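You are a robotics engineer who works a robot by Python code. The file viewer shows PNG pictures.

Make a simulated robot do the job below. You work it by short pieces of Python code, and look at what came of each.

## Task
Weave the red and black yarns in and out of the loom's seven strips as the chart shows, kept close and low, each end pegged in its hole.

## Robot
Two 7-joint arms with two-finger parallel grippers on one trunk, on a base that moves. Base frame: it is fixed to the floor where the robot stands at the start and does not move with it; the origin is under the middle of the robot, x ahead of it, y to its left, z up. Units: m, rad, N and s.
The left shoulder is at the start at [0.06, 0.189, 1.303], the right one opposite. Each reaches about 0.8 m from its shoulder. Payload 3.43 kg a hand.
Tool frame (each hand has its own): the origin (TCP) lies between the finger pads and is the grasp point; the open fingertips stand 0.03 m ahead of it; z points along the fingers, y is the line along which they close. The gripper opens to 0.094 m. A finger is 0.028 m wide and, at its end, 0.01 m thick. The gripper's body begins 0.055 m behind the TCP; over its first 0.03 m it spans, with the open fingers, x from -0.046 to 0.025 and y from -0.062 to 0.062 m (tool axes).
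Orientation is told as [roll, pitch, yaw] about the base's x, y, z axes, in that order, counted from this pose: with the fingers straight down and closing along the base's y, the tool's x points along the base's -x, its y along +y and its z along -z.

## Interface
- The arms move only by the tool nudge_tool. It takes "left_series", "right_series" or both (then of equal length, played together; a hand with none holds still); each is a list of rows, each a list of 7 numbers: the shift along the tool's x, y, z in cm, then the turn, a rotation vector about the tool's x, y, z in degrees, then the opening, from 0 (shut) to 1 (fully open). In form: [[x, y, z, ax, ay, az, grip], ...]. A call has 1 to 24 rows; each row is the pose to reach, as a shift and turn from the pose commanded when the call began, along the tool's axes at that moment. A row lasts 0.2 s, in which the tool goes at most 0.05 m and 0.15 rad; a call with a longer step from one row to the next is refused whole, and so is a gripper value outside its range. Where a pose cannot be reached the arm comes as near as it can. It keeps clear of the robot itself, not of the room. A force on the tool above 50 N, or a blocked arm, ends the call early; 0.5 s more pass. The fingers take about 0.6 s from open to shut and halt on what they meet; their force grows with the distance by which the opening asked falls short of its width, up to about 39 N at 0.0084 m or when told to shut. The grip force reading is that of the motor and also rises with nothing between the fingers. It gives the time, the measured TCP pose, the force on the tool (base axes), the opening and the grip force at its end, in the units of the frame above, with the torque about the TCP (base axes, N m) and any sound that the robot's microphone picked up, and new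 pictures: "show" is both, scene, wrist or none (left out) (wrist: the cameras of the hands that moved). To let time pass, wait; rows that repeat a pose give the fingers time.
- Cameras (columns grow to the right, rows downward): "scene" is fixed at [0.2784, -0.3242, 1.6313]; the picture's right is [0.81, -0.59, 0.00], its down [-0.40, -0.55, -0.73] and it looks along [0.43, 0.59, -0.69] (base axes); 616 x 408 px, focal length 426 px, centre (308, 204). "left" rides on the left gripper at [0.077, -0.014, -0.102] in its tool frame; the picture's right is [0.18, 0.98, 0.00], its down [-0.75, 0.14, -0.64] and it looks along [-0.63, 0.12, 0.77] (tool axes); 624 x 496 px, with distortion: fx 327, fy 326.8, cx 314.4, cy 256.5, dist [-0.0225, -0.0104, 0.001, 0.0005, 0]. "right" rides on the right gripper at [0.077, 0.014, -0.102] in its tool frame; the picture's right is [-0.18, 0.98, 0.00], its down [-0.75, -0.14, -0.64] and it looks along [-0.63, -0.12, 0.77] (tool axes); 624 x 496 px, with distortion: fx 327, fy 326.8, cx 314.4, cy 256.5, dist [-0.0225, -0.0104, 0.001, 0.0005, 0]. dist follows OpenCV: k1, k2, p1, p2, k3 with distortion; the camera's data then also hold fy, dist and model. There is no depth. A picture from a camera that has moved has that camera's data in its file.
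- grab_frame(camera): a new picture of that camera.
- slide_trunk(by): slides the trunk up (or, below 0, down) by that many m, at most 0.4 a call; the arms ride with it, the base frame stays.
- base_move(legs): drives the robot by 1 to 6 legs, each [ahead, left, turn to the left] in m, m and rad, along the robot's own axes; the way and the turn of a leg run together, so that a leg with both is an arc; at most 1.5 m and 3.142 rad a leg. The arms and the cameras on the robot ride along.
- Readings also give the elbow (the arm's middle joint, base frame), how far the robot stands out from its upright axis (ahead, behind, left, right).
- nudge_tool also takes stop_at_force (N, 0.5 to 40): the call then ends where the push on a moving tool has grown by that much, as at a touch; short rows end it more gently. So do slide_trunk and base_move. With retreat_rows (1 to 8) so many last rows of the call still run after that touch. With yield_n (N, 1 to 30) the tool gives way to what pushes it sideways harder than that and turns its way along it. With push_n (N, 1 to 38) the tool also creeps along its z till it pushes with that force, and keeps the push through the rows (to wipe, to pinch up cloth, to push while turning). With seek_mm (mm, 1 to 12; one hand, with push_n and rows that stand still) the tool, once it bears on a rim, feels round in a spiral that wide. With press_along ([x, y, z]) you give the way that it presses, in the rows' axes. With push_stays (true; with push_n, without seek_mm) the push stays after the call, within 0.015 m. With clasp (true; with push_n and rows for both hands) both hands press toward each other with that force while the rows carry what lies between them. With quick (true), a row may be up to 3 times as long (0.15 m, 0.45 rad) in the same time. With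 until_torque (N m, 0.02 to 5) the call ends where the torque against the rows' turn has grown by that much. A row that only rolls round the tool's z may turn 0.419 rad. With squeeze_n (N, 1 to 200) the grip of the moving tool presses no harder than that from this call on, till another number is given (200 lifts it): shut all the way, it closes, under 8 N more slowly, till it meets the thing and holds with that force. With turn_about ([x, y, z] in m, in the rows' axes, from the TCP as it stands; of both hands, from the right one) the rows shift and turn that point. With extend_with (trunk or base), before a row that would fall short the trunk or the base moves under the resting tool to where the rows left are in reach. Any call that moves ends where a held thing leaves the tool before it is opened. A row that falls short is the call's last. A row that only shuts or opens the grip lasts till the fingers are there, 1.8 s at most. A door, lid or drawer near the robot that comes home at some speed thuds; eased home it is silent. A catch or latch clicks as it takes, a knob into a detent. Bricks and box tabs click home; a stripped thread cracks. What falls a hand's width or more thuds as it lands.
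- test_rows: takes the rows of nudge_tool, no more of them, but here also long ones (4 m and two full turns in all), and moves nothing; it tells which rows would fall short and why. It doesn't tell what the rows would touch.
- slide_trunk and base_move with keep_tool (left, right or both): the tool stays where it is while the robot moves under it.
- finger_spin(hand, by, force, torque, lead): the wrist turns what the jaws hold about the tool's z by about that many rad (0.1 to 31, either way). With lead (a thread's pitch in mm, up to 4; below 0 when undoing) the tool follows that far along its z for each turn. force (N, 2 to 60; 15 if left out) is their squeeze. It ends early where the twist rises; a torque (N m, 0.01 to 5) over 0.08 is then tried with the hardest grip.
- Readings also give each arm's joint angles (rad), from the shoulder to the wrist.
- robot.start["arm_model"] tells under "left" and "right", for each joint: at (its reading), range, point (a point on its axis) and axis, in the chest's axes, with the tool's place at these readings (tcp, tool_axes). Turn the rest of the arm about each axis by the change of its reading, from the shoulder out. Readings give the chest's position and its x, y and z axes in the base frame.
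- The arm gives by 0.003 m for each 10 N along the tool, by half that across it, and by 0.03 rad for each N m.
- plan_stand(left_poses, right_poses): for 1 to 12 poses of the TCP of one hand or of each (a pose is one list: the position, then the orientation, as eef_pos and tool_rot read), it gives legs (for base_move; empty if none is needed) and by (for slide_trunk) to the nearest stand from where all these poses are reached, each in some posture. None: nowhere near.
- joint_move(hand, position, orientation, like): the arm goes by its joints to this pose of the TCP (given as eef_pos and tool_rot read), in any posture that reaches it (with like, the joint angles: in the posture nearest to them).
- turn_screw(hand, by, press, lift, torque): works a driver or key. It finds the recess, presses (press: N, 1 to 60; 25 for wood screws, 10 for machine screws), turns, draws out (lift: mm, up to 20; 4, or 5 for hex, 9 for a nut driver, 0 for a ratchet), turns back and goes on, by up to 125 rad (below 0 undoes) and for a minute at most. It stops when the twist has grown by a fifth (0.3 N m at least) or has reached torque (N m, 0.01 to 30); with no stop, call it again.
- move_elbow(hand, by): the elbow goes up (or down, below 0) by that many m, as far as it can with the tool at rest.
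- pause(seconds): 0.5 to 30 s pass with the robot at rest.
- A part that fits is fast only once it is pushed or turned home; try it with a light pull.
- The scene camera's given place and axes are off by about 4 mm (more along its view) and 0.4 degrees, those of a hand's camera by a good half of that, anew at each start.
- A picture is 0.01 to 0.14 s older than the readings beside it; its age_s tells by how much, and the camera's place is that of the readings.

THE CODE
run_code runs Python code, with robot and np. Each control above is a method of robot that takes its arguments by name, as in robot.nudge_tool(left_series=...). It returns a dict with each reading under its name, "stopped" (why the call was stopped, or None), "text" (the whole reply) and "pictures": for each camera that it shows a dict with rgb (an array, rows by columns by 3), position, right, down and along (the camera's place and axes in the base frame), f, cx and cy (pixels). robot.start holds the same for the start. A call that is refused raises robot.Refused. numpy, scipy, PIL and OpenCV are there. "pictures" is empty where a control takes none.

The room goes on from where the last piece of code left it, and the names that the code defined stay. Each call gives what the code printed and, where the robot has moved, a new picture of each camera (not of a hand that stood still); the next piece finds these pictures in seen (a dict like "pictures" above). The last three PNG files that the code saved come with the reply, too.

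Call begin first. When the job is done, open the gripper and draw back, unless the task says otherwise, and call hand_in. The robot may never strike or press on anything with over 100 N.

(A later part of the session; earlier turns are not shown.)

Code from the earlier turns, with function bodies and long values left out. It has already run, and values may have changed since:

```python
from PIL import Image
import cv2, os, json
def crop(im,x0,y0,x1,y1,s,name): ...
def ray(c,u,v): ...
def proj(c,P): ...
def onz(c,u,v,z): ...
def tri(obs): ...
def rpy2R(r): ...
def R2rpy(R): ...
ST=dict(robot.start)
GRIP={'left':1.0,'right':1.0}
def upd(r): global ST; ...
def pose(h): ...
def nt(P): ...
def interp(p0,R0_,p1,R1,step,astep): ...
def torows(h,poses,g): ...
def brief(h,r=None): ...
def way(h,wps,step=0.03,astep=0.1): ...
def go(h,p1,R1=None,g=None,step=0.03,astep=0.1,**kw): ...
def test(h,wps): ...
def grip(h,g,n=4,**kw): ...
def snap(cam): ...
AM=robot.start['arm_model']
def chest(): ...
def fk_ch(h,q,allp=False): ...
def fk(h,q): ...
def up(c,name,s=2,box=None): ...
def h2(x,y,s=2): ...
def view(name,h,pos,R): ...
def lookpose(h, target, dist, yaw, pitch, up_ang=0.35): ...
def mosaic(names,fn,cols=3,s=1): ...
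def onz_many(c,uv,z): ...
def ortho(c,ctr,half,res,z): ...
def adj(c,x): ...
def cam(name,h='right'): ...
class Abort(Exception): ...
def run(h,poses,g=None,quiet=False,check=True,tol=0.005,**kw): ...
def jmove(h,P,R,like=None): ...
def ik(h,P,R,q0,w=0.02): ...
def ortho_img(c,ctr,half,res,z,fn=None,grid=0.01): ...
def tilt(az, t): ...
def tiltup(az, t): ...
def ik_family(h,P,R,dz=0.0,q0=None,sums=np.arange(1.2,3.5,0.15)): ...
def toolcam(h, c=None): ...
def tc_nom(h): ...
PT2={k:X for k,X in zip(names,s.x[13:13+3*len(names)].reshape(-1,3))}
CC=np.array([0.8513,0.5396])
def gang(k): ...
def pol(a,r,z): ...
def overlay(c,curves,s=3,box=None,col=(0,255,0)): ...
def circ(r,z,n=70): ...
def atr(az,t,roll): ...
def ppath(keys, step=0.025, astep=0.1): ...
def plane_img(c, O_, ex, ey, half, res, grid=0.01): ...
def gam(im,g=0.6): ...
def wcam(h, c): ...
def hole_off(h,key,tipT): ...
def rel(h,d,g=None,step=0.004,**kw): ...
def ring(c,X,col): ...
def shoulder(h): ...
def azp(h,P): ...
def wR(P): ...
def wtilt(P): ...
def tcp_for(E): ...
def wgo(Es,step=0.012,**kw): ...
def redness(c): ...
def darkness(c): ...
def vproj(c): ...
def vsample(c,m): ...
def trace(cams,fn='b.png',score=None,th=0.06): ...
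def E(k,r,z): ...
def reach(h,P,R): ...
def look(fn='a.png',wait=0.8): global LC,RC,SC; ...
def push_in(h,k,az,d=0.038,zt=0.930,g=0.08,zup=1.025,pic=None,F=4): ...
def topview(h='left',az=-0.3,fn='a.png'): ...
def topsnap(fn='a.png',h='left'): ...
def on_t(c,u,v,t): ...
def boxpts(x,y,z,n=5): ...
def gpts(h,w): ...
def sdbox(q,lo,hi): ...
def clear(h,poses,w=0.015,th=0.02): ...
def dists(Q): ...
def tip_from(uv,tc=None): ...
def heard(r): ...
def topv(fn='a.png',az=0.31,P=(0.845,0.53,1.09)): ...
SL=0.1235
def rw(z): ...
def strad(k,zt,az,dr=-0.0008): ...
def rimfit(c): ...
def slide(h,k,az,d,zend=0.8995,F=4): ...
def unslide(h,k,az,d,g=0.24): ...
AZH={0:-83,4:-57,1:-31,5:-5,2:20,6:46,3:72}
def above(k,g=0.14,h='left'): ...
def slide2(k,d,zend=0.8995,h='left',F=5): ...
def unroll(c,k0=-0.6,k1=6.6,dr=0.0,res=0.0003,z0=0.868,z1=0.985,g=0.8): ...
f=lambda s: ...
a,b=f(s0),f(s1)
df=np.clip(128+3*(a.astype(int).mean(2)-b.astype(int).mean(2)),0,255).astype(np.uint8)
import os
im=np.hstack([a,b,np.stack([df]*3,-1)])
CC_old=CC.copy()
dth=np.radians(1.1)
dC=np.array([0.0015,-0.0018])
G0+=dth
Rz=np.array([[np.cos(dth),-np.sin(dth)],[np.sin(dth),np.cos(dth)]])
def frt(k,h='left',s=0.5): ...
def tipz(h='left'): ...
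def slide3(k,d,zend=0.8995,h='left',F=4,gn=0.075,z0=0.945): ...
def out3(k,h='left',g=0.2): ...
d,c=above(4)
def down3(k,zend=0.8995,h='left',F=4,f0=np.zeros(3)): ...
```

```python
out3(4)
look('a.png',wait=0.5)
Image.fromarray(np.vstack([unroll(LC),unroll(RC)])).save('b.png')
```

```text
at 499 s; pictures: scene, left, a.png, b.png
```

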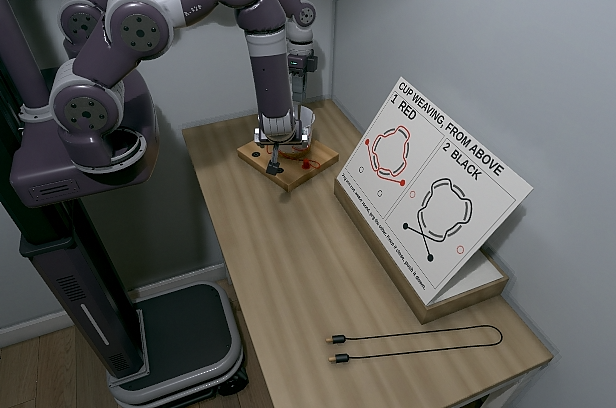

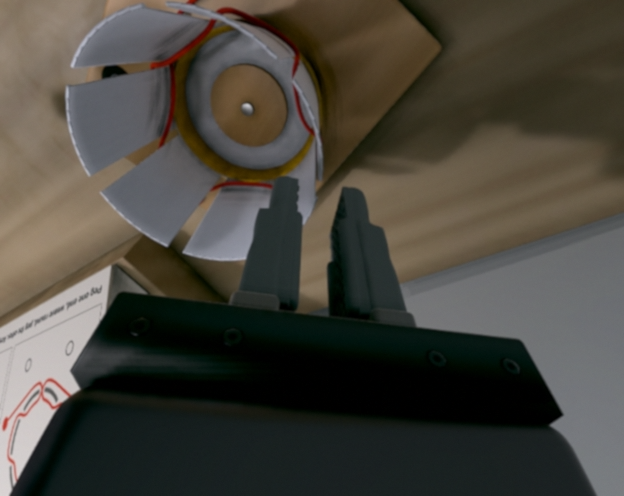

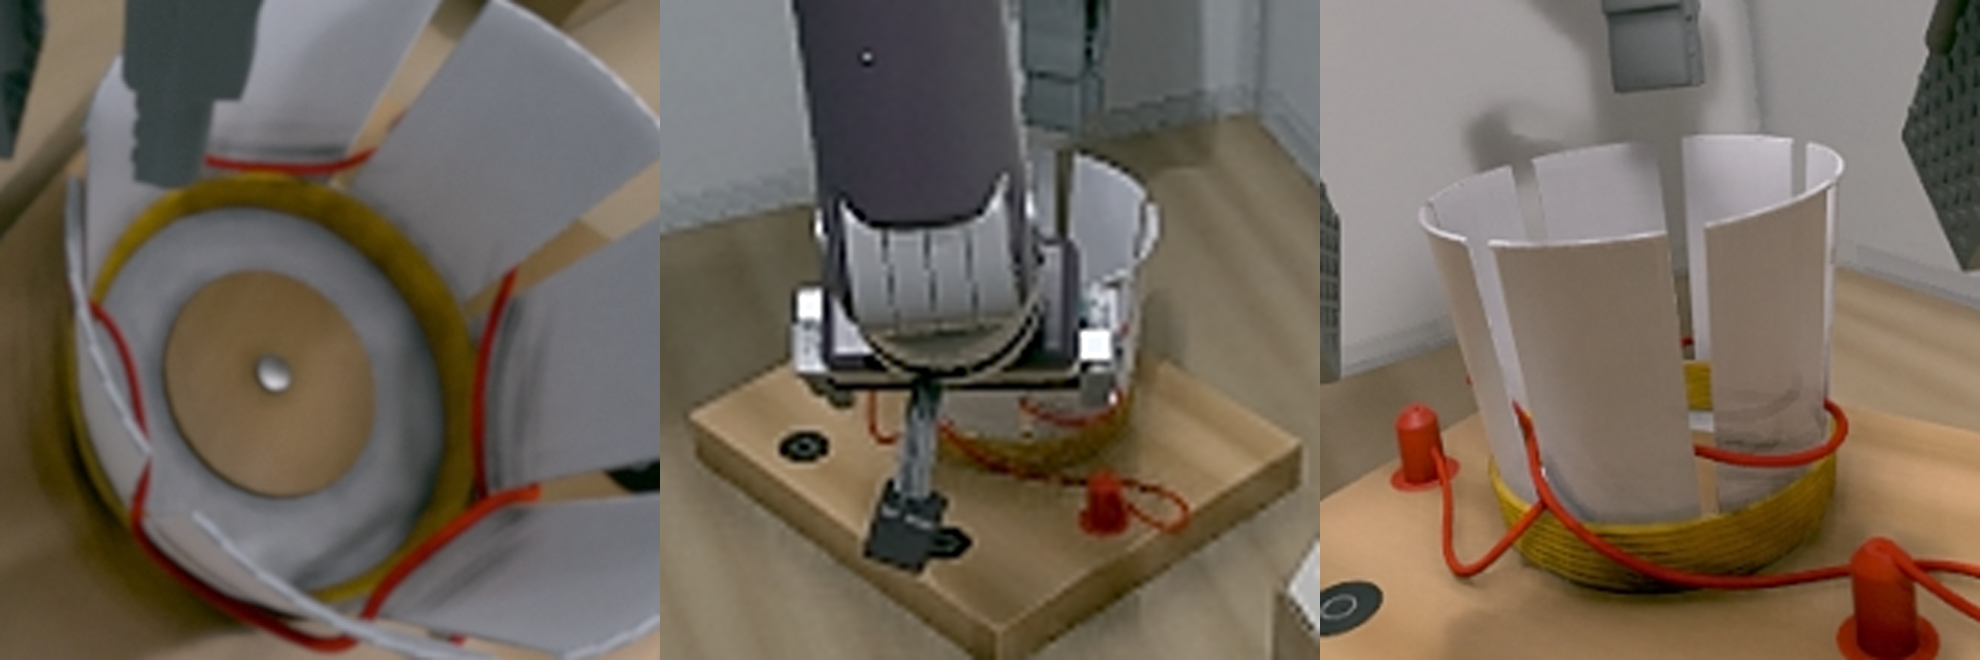

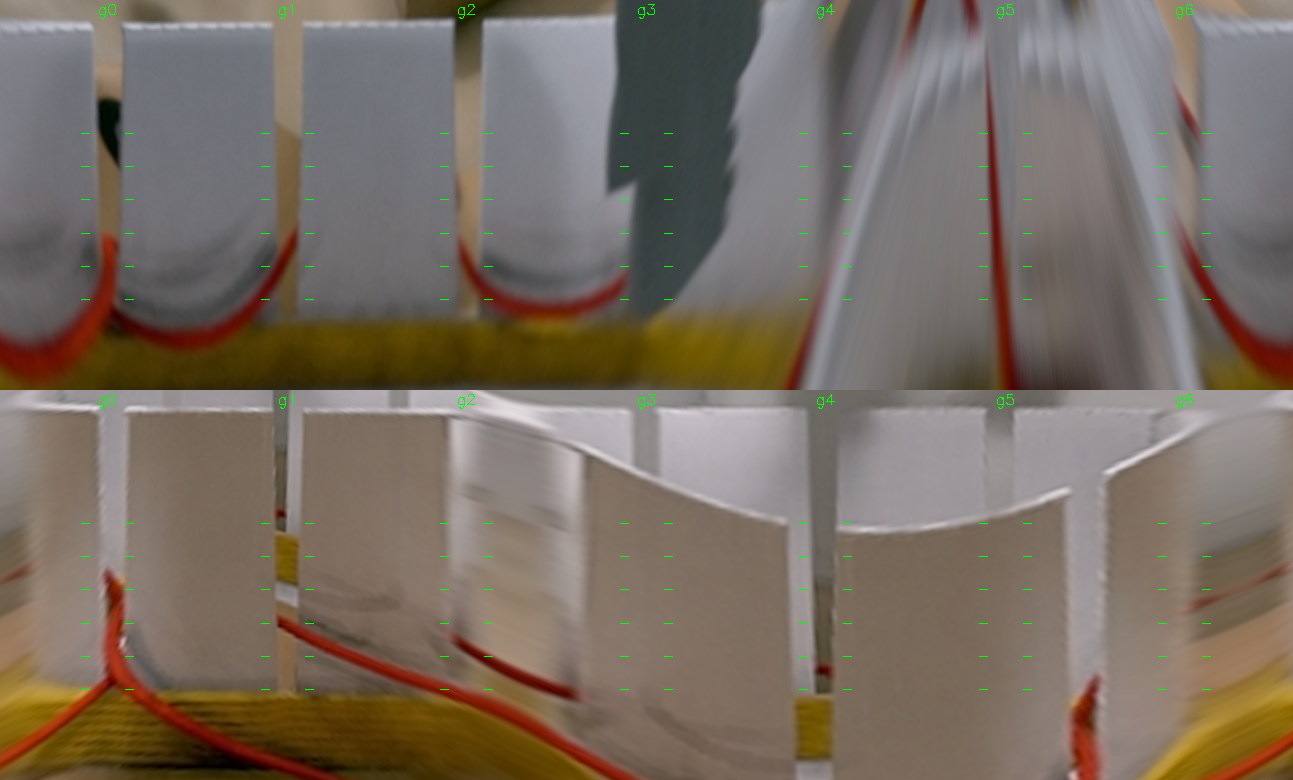

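```python
def pushk(k,zend=0.8995,h='left',z0=0.95,gn=0.108):
    d,c=above(k,h=h); d[2]=0
    az=np.radians(AZH[k]); a=gang(k); rad=np.array([np.cos(a),np.sin(a),0])
    for z,st in((0.972,0.002),(z0,0.005)):
        P,R=strad(k,z,az); r=go(h,P+d,R,step=st,stop_at_force=3,quiet=True)
        if r['stopped']: print('stopped at rim'); return False
    # re-fit at depth and correct the radial place
    upd(robot.pause(seconds=0.5)); e=(strad(k,tipz(h),az)[0]+d-pose(h)[0])@rad
    if abs(e)>0.0007: rel(h,rad*e,quiet=True,check=False)
    GRIP[h]=gn; upd(robot.nudge_tool(**{h+'_series':[[0,0,0,0,0,0,gn]]*3}))
    f=frt(k,h); print('g%d'%k,'e %.4f'%e,'F',np.round(f,1))
    if abs(f[0])>0.9: rel(h,rad*np.sign(f[0])*0.001,quiet=True,check=False)
    down3(k,zend,h,F=3.5)
    out3(k,h); return True
pushk(5) and pushk(6)
look('a.png',wait=0.5)
Image.fromarray(np.vstack([unroll(LC),unroll(RC)])).save('b.png')
```

```text
rimfit [ 0.0015 -0.0005 -0.002 ] 4338.9277 pose err [-0.     -0.001  -0.0001] q [-0.054, 0.698, 0.379, 1.536, 0.255, 0.518, 0.014]
g5 e -0.0003 F [-0.3  0.8  0.3]
   F rad,tan,z [ 0.2 -0.1  0. ] tipz 0.9364 w 0.0106 
   F rad,tan,z [ 0.4  0.  -1.2] tipz 0.9233 w 0.0106 
   F rad,tan,z [-0.6 -0.  -0.3] tipz 0.9087 w 0.0106 
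   F rad,tan,z [-0.7  1.1 -0.5] tipz 0.9013 w 0.0106 
   F rad,tan,z [0.1 0.8 0. ] tipz 0.8981 w 0.0106 
rimfit [ 0.002   0.0005 -0.002 ] 3972.577 pose err [-0.      0.001  -0.0014] q [-0.197, 0.562, 0.436, 1.785, 0.148, 0.243, 1.131]
g6 e -0.0005 F [-0.2 -0.6 -0.8]
   F rad,tan,z [0.3 0.4 0.5] tipz 0.9450 w 0.0107 STOP
   F rad,tan,z [-0.1 -0.1  0.8] tipz 0.9330 w 0.0107 
   F rad,tan,z [ 0.1 -1.3 -1.3] tipz 0.9238 w 0.0107 STOP
   F rad,tan,z [0.1 0.1 0. ] tipz 0.9107 w 0.0107 
   F rad,tan,z [-0.1  0.3 -1. ] tipz 0.9030 w 0.0099 STOP
at 545 s; pictures: scene, left, a.png, b.png
```

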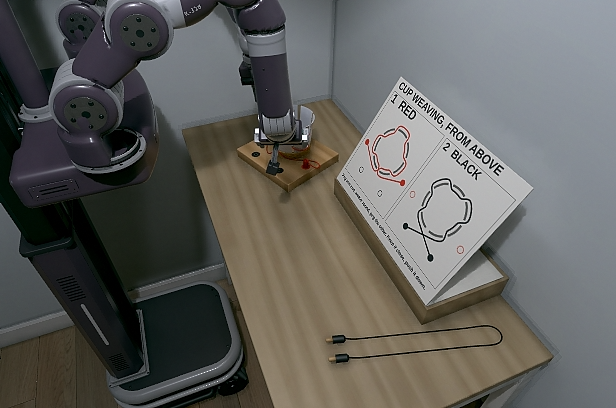

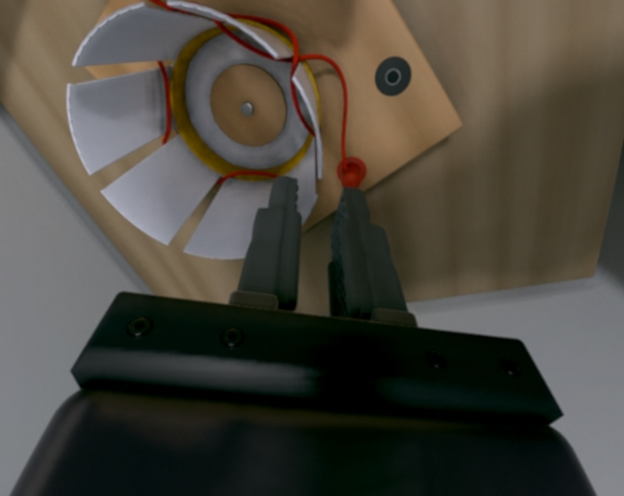

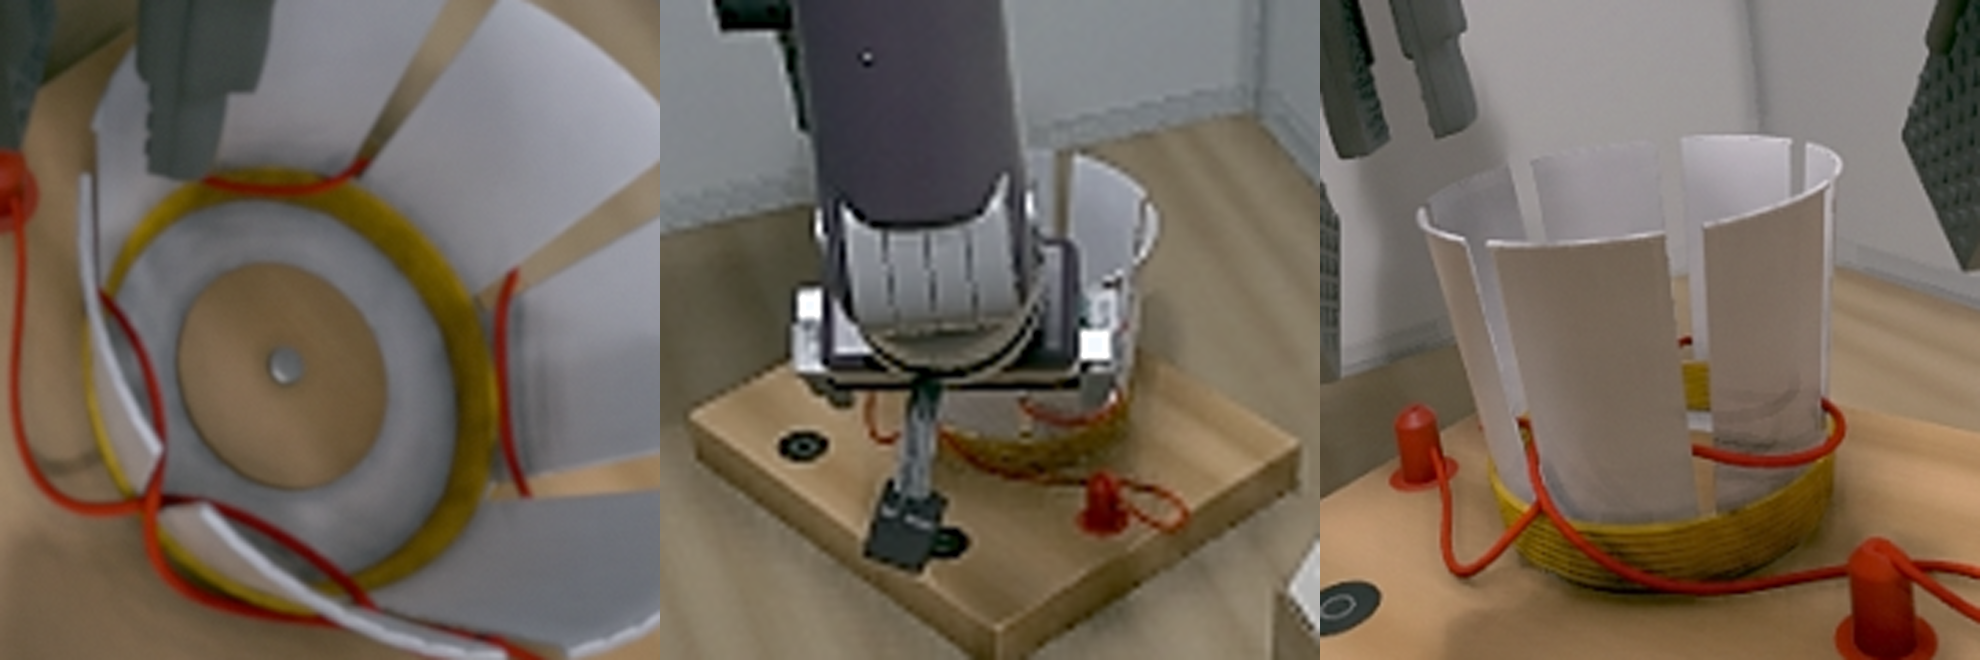

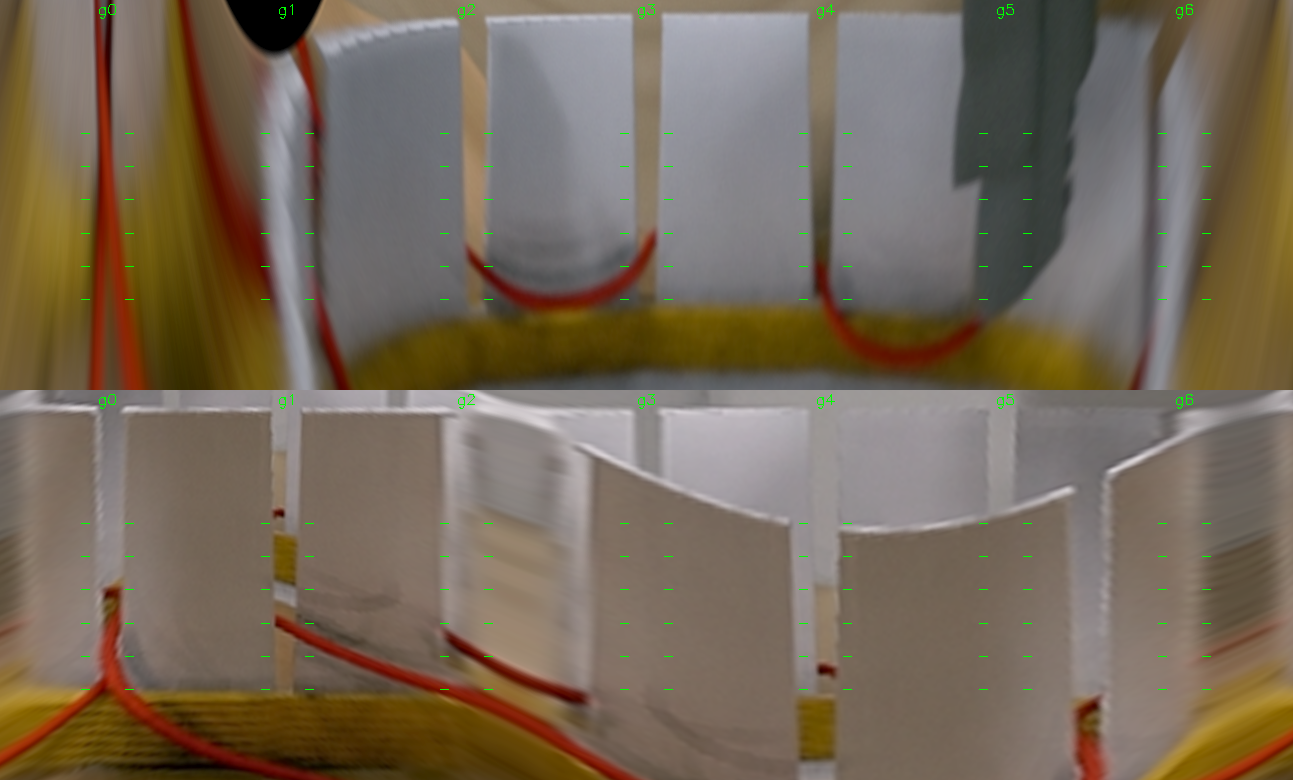

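```python
P,R=pose('right'); go('right',P+np.array([-0.035,-0.035,0.0]),R,quiet=True)
pushk(3) and pushk(2)
look('a.png',wait=0.5)
Image.fromarray(np.vstack([unroll(LC),unroll(RC)])).save('b.png')
```

```text
left hand would fall short: row 7 (row 7: joint 6 at its end (1 is at the shoulder); short by 0.017 m and 0.07 rad; no clear posture reaches the last pose from here; it does with the base 0.1 m ahead and 0.0 to the left; it does with the tool turned by [-0.07, -0.244, 0.0] rad about the base axes; with extend_with the robot looks for a place from which the rows are in reach)
Traceback (most recent call last):
  File "code103", line 2, in pushk
    d,c=above(k,h=h); d[2]=0
        ~~~~~^^^^^^^
  File "code94", line 4, in above
    go(h,P+[0,0,0.01],R,g=g,step=0.02,astep=0.1,quiet=True)
    ~~^^^^^^^^^^^^^^^^^^^^^^^^^^^^^^^^^^^^^^^^^^^^^^^^^^^^^
  File "code4", line 43, in go
    return run(h,way(h,[(p1,R1)],step,astep),g,**kw)
  File "code14", line 11, in run
    if 'every row is in reach' not in t: print(t); raise Abort('reach')
                                                   ^^^^^^^^^^^^^^^^^^^^
Abort: reach
at 546 s; pictures: scene, right
```

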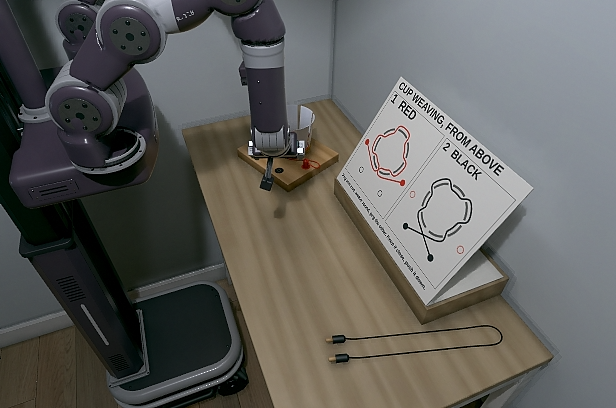

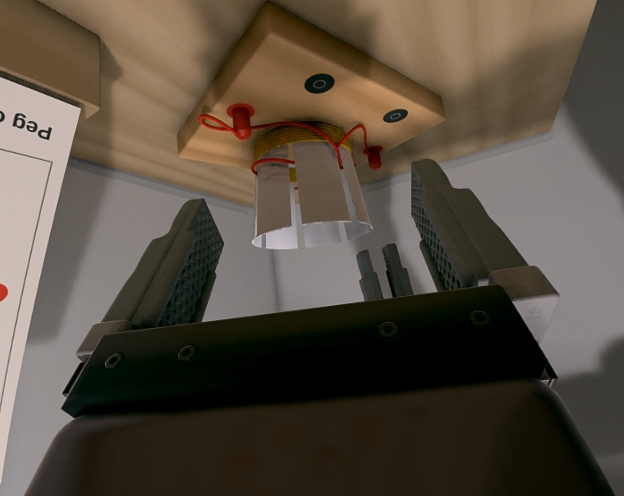

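```python
print(chest()[0], AM['left']['range'])
q0=np.array(ST['left_joint angles'])
for k in (3,2):
  for dz in (-0.05,0,0.03,0.06,0.09):
    o=[]
    for z in (1.0,0.9):
        P,R=strad(k,z,np.radians(AZH[k]))
        f=ik_family('left',P,R,dz,np.array([-0.2,0.9,0.2,1.2,0.1,0.8,1.3]),sums=np.arange(1.6,3.2,0.1))
        o.append(max(f,key=lambda x:x[1]) if f else None)
    print(k,dz,[(np.round(x[0],2),round(x[1],2)) if x else None for x in o])
```

```text
[0.3507 0.5959 1.2686] [[-2.25147, 2.25147], [-0.31416, 2.70526], [-0.45379, 1.65806], [0.03491, 2.56563], [-2.86234, 2.86234], [-2.00713, 0.95993], [-3.00197, 3.00197]]
3 -0.05 [(array([-0.22,  0.95,  0.38,  0.66,  0.02,  1.26,  1.74]), np.float64(-0.3)), (array([-0.22,  1.09,  0.44,  0.67,  0.03,  1.06,  1.74]), np.float64(-0.1))]
3 0 [(array([-0.22,  1.06,  0.33,  0.71,  0.02,  1.16,  1.74]), np.float64(-0.2)), (array([-0.22,  1.33,  0.15,  0.82,  0.03,  0.96,  1.74]), np.float64(-0.0))]
3 0.03 [(array([-0.22,  1.27, -0.03,  0.96,  0.03,  1.06,  1.73]), np.float64(-0.1)), (array([-0.22,  1.42,  0.16,  0.72,  0.03,  0.96,  1.74]), np.float64(-0.0))]
3 0.06 [(array([-0.22,  1.26,  0.18,  0.76,  0.03,  1.06,  1.73]), np.float64(-0.1)), (array([-0.22,  1.56,  0.07,  0.67,  0.03,  0.96,  1.74]), np.float64(-0.0))]
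3 0.09 [(array([-0.22,  1.33,  0.23,  0.64,  0.03,  1.06,  1.73]), np.float64(-0.1)), (array([-0.22,  1.68,  0.16,  0.35,  0.03,  1.06,  1.74]), np.float64(-0.1))]
2 -0.05 [(array([-0.37,  0.89,  0.33,  0.88, -0.07,  1.15,  1.04]), np.float64(-0.19)), (array([-0.36,  1.06,  0.35,  0.89, -0.08,  0.95,  1.04]), np.float64(0.01))]
2 0 [(array([-0.37,  1.01,  0.27,  0.91, -0.08,  1.05,  1.04]), np.float64(-0.09)), (array([-0.36,  1.35, -0.02,  1.08, -0.09,  0.85,  1.05]), np.float64(0.11))]
2 0.03 [(array([-0.37,  1.02,  0.45,  0.74, -0.08,  1.05,  1.04]), np.float64(-0.09)), (array([-0.36,  1.38,  0.09,  0.92, -0.09,  0.85,  1.05]), np.float64(0.11))]
2 0.06 [(array([-0.37,  1.21,  0.13,  0.96, -0.08,  0.95,  1.05]), np.float64(0.01)), (array([-0.36,  1.49,  0.08,  0.84, -0.09,  0.85,  1.05]), np.float64(0.11))]
2 0.09 [(array([-0.37,  1.24,  0.26,  0.8 , -0.08,  0.95,  1.05]), np.float64(0.01)), (array([-0.36,  1.7 , -0.16,  0.86, -0.09,  0.85,  1.05]), np.float64(0.11))]
at 546 s; pictures: none, as the robot has not moved
```

```python
def strad(k,zt,az,dr=-0.0008,sl=None):
    sl=SL if sl is None else sl
    a=gang(k); rad=np.array([np.cos(a),np.sin(a),0]); upv=(rad*sl+[0,0,1]); upv/=np.linalg.norm(upv)
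    z=-upv; f=np.array([-np.sin(a),np.cos(a),0]); 
    if f@np.array([np.cos(az),np.sin(az),0])<0: f=-f
    x=-f; R=np.stack([x,np.cross(z,x),z],1)
    return pol(a,rw(zt)+dr+(SL-sl)*max(0,0.98-zt)/2,zt)+0.03*upv,R
for k in (3,2):
  for dz in (0,0.04,0.08,0.12):
    o=[]
    for z in (0.99,0.95,0.925,0.9):
        P,R=strad(k,z,np.radians(AZH[k]))
        f=ik_family('left',P,R,dz,np.array([-0.2,1.2,0.2,0.9,0.1,0.9,1.3]),sums=np.arange(2.05,2.5,0.015))
        o.append(round(min(x[0][5] for x in f),3) if f else None)
    print(k,dz,o)
```

```text
3 0 [np.float64(1.077), np.float64(1.002), np.float64(0.972), np.float64(0.942)]
3 0.04 [np.float64(1.032), np.float64(0.972), np.float64(0.957), np.float64(0.927)]
3 0.08 [np.float64(1.002), np.float64(0.972), np.float64(0.957), np.float64(0.972)]
3 0.12 [np.float64(1.002), np.float64(1.002), np.float64(1.047), None]
2 0 [np.float64(0.986), np.float64(0.911), np.float64(0.881), np.float64(0.85)]
2 0.04 [np.float64(0.941), np.float64(0.881), np.float64(0.851), np.float64(0.836)]
2 0.08 [np.float64(0.896), np.float64(0.866), np.float64(0.851), np.float64(0.836)]
2 0.12 [np.float64(0.881), np.float64(0.866), np.float64(0.881), np.float64(0.91)]
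at 546 s; pictures: none, as the robot has not moved
```

```python
upd(robot.slide_trunk(by=0.05)); print(chest()[0])
rel('right',[0,0,-0.04],step=0.02,quiet=True)
pushk(2)
look('a.png',wait=0.5)
Image.fromarray(np.vstack([unroll(LC),unroll(RC)])).save('b.png')
```

```text
[0.3507 0.5954 1.3193]
rimfit [ 0.0005  0.001  -0.001 ] 2682.1846 pose err [-0.0016 -0.0011 -0.0004] q [-0.375, 1.208, 0.122, 0.991, -0.084, 0.925, 1.059]
g2 e 0.0004 F [-2.5 -0.1 -0.3]
   F rad,tan,z [-0.9  0.6  0.4] tipz 0.9343 w 0.0105 STOP
   F rad,tan,z [-1.2 -0.3  0.5] tipz 0.9214 w 0.0105 
   F rad,tan,z [ 0.3 -0.8 -0.6] tipz 0.9063 w 0.0104 
   F rad,tan,z [-0.8  0.4  0.1] tipz 0.9008 w 0.0104 
   F rad,tan,z [0.2 0.2 0.2] tipz 0.9000 w 0.0104
at 572 s; pictures: scene, right, left, a.png, b.png
```

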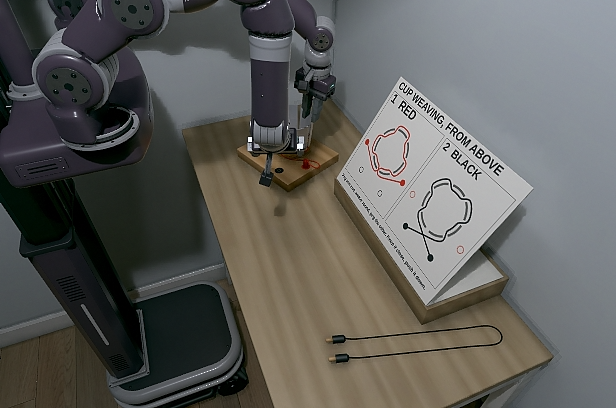

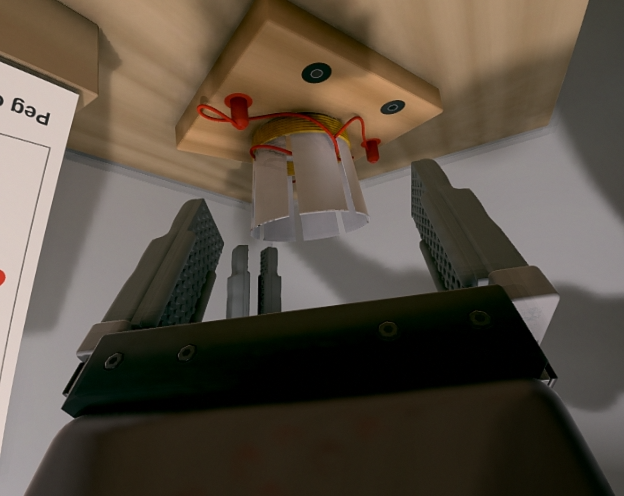

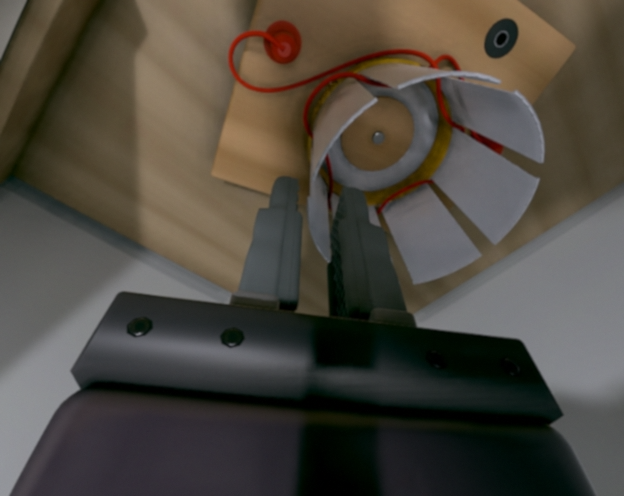

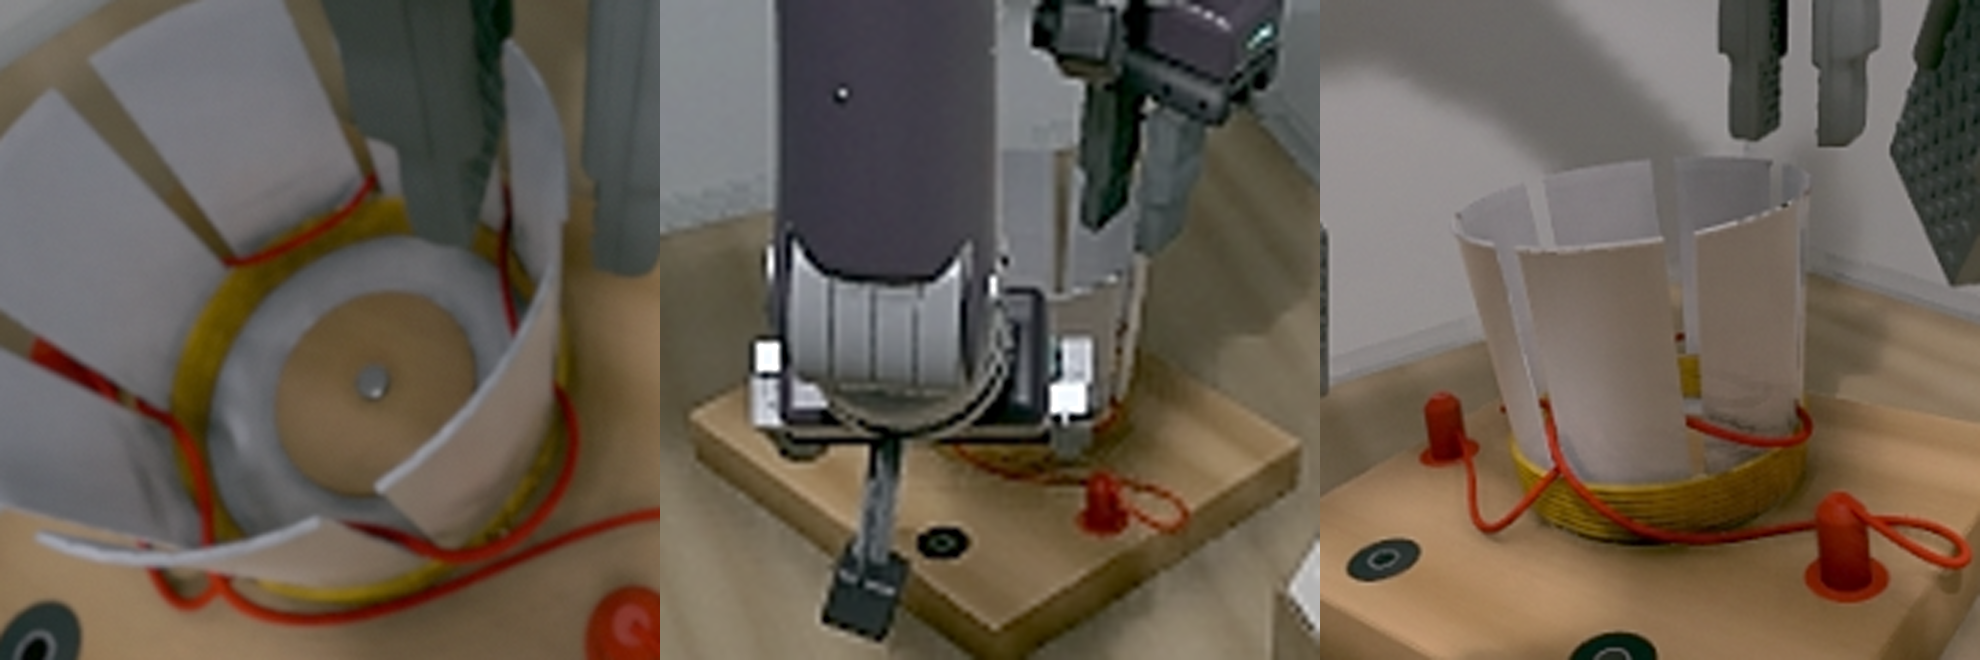

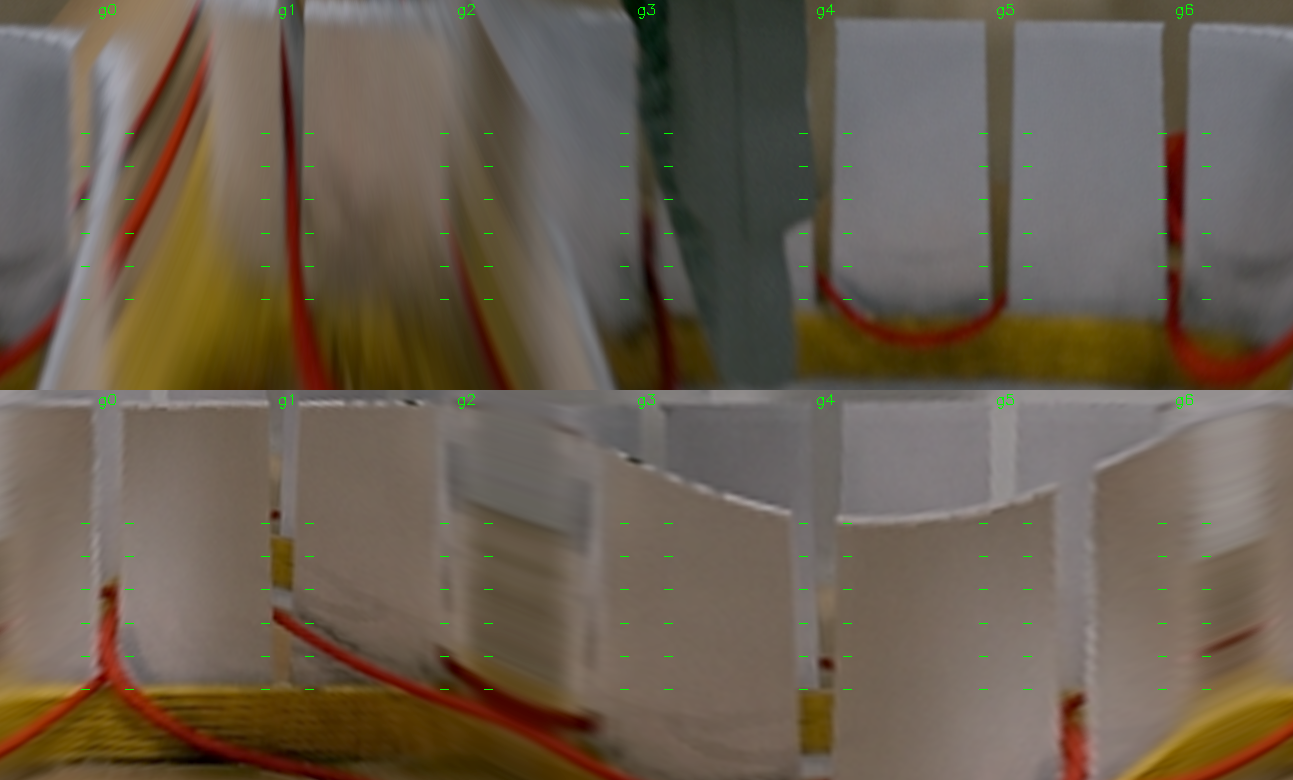

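```python
az=np.radians(AZH[3])
SL3=lambda z:float(np.interp(z,[0.9,0.925,0.95,0.972,0.99],[0.1235,0.115,0.095,0.06,0.03]))
P,R=strad(3,1.0,az,sl=0.02)
ps=way('left',[(P+[0,0,0.004],R)],0.03,0.13)+[strad(3,z,az,sl=SL3(z)) for z in (0.986,0.972,0.96,0.95,0.935,0.925,0.91,0.8995)]
print(len(ps),robot.test_rows(left_series=torows('left',ps,0.14))['text'])
clear('left',ps[:-7],w=0.013)
```

```text
15 every row is in reach
clearances {('fing', 'cup'): (0.0082, 7)}
at 572 s; pictures: scene
```

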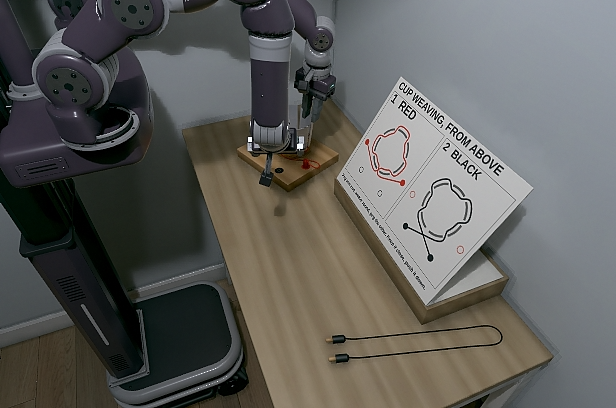

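```python
def push3(zend=0.8995,h='left',k=3):
    az=np.radians(AZH[k]); a=gang(k); rad=np.array([np.cos(a),np.sin(a),0])
    P,R=strad(k,1.0,az,sl=0.02); go(h,P+[0,0,0.004],R,g=0.15,step=0.02,quiet=True)
    P,R=strad(k,0.986,az,sl=SL3(0.986)); go(h,P,R,step=0.008,quiet=True); upd(robot.pause(seconds=0.5))
    c=wcam(h,snap(h)); d,s=rimfit(c); d[2]=0; print('rimfit',d,s,'q',ST[h+'_joint angles'])
    for z,st in((0.972,0.002),(0.95,0.004),(0.93,0.004)):
        P,R=strad(k,z,az,sl=SL3(z)); r=go(h,P+d,R,step=st,astep=0.02,stop_at_force=3.5,quiet=True)
        print(z,np.round(frt(k),1),'tipz %.4f'%tipz(),'q6',ST[h+'_joint angles'][5],'rad err %.4f'%((P+d-pose(h)[0])@rad))
        if r['stopped']: return False
    P,R=strad(k,0.925,az,sl=0.12); go(h,P+d,R,step=0.002,quiet=True,stop_at_force=3.5)
    GRIP[h]=0.108; upd(robot.nudge_tool(**{h+'_series':[[0,0,0,0,0,0,0.108]]*3}))
    f=frt(k,h); print('F',np.round(f,1))
    if abs(f[0])>0.9: rel(h,rad*np.sign(f[0])*0.001,quiet=True,check=False)
    down3(k,zend,h,F=3.5)
    P,R=pose(h); go(h,P-R[:,2]*0.002,R,g=0.2,quiet=True,check=False)
    run(h,[(strad(k,z,az,sl=SL3(z))[0]+d,strad(k,z,az,sl=SL3(z))[1]) for z in (0.912,0.925,0.937,0.95,0.962,0.975,0.988,1.002)],quiet=True)
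    return True
print(push3())
look('a.png',wait=0.5)
Image.fromarray(np.vstack([unroll(LC),unroll(RC)])).save('b.png')
```

```text
rimfit [0.0005 0.0005 0.    ] 3379.8367 q [-0.23, 1.176, 0.159, 0.99, 0.012, 0.85, 1.745]
0.972 [ 0.3 -0.5  0.8] tipz 0.9711 q6 0.871 rad err 0.0004
0.95 [-0.1 -0.8  1. ] tipz 0.9502 q6 0.929 rad err -0.0007
0.93 [-0.  -0.2 -0.7] tipz 0.9308 q6 0.925 rad err 0.0001
F [-0.2  0.   0.4]
   F rad,tan,z [-1.5 -0.2 -0.5] tipz 0.9106 w 0.0109 
   F rad,tan,z [ 0.4 -0.1  0.5] tipz 0.9029 w 0.0103 STOP
   F rad,tan,z [0.5 0.9 1.3] tipz 0.9019 w 0.0103 
   F rad,tan,z [-0.3 -0.1  0.1] tipz 0.8990 w 0.0103 
True
at 596 s; pictures: scene, left, a.png, b.png
```

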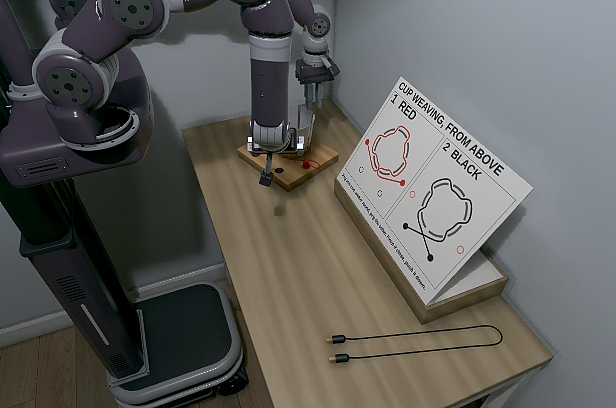

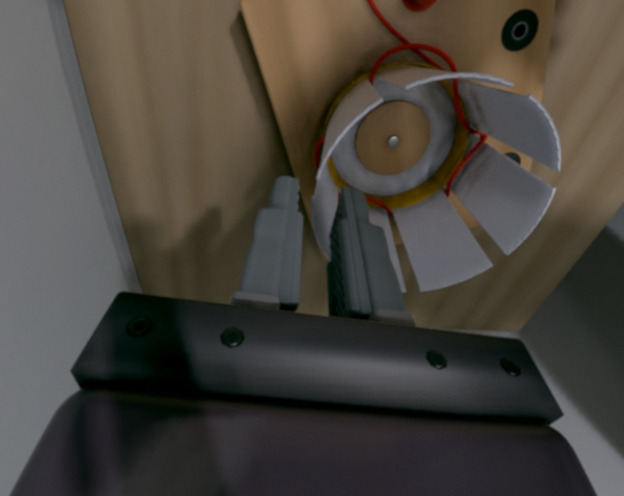

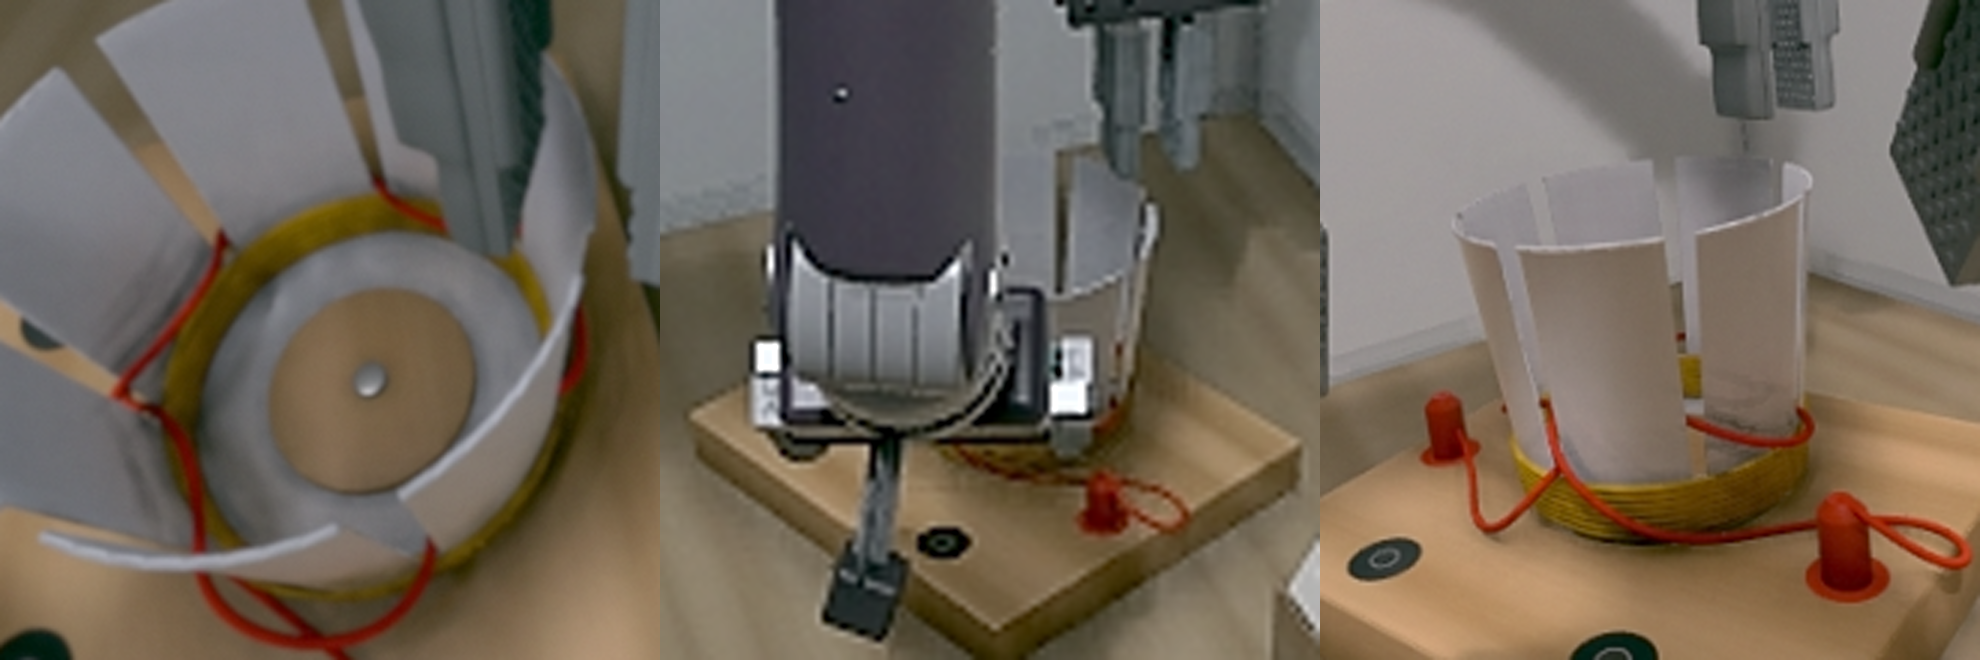

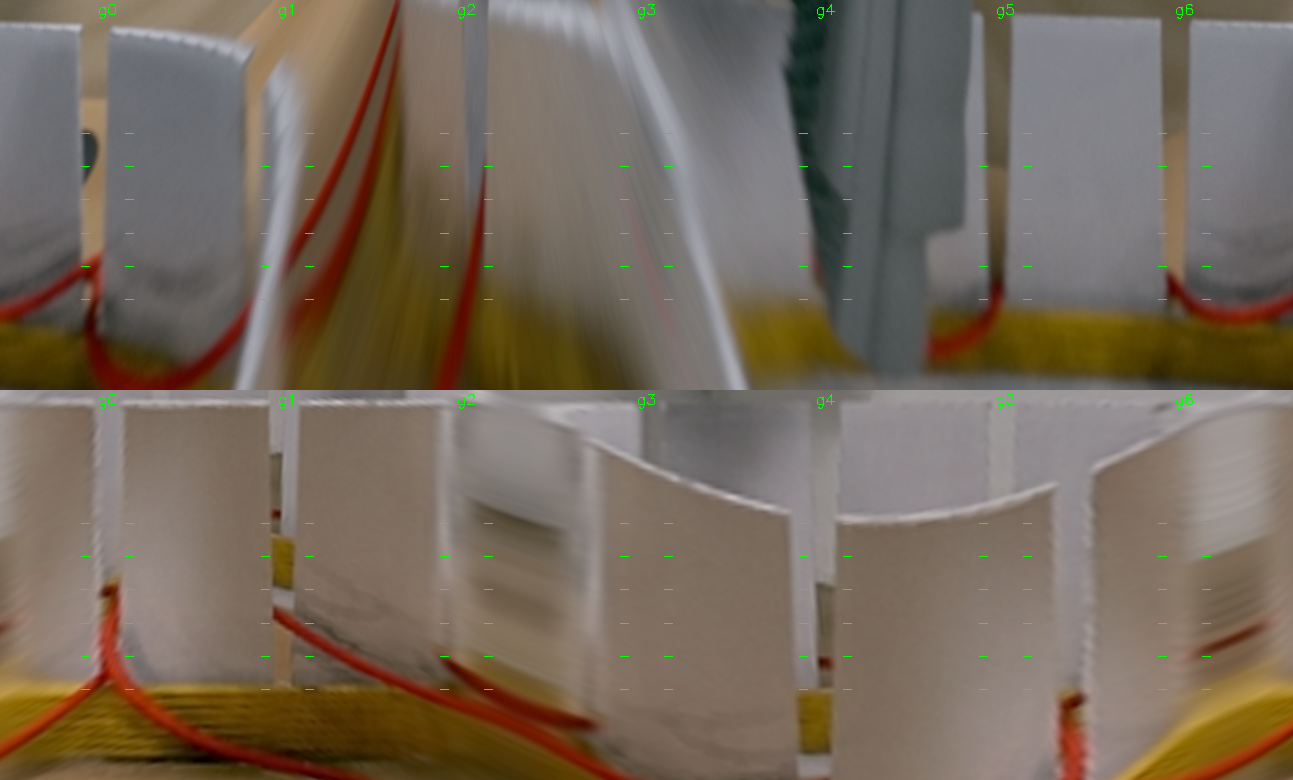

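```python
go('left',[0.87,0.525,1.045],tilt(0.5,0),quiet=True,step=0.02)
pushk(1) and pushk(0,zend=0.9035)
look('a.png',wait=0.5)
Image.fromarray(np.vstack([unroll(LC),unroll(RC)])).save('b.png')
```

```text
rimfit [0.0005 0.     0.001 ] 2244.492 pose err [0.0017 0.0002 0.0001] q [-0.463, 0.925, 0.344, 1.293, -0.208, 0.611, 0.368]
g1 e -0.0008 F [-1.3 -0.9 -0.3]
   F rad,tan,z [-0.4 -0.  -0.7] tipz 0.9467 w 0.0107 STOP
   F rad,tan,z [-1.4 -0.2 -0.2] tipz 0.9311 w 0.0103 
   F rad,tan,z [0.4 0.  0.3] tipz 0.9164 w 0.0103 
   F rad,tan,z [-0.7  0.4 -0.1] tipz 0.9160 w 0.0104 STOP
   F rad,tan,z [ 0.2 -0.9  0.4] tipz 0.9038 w 0.0103 
   F rad,tan,z [0.3 0.2 0. ] tipz 0.8990 w 0.0103 
rimfit [ 0.002  0.002 -0.001] 1842.404 pose err [0.0005 0.0008 0.0007] q [-0.41, 0.709, 0.489, 1.609, -0.347, 0.262, -0.417]
g0 e -0.0001 F [ 0.5 -0.6 -0.4]
   F rad,tan,z [0.5 0.  0.3] tipz 0.9372 w 0.01 
   F rad,tan,z [-0.8 -0.1  1. ] tipz 0.9273 w 0.01 STOP
   F rad,tan,z [ 1.  -0.1 -0.1] tipz 0.9129 w 0.01 
   F rad,tan,z [-2.7  1.1  0.5] tipz 0.9083 w 0.0108 STOP
   F rad,tan,z [-0.4 -0.5  0.7] tipz 0.9029 w 0.0106
at 648 s; pictures: scene, left, a.png, b.png
```

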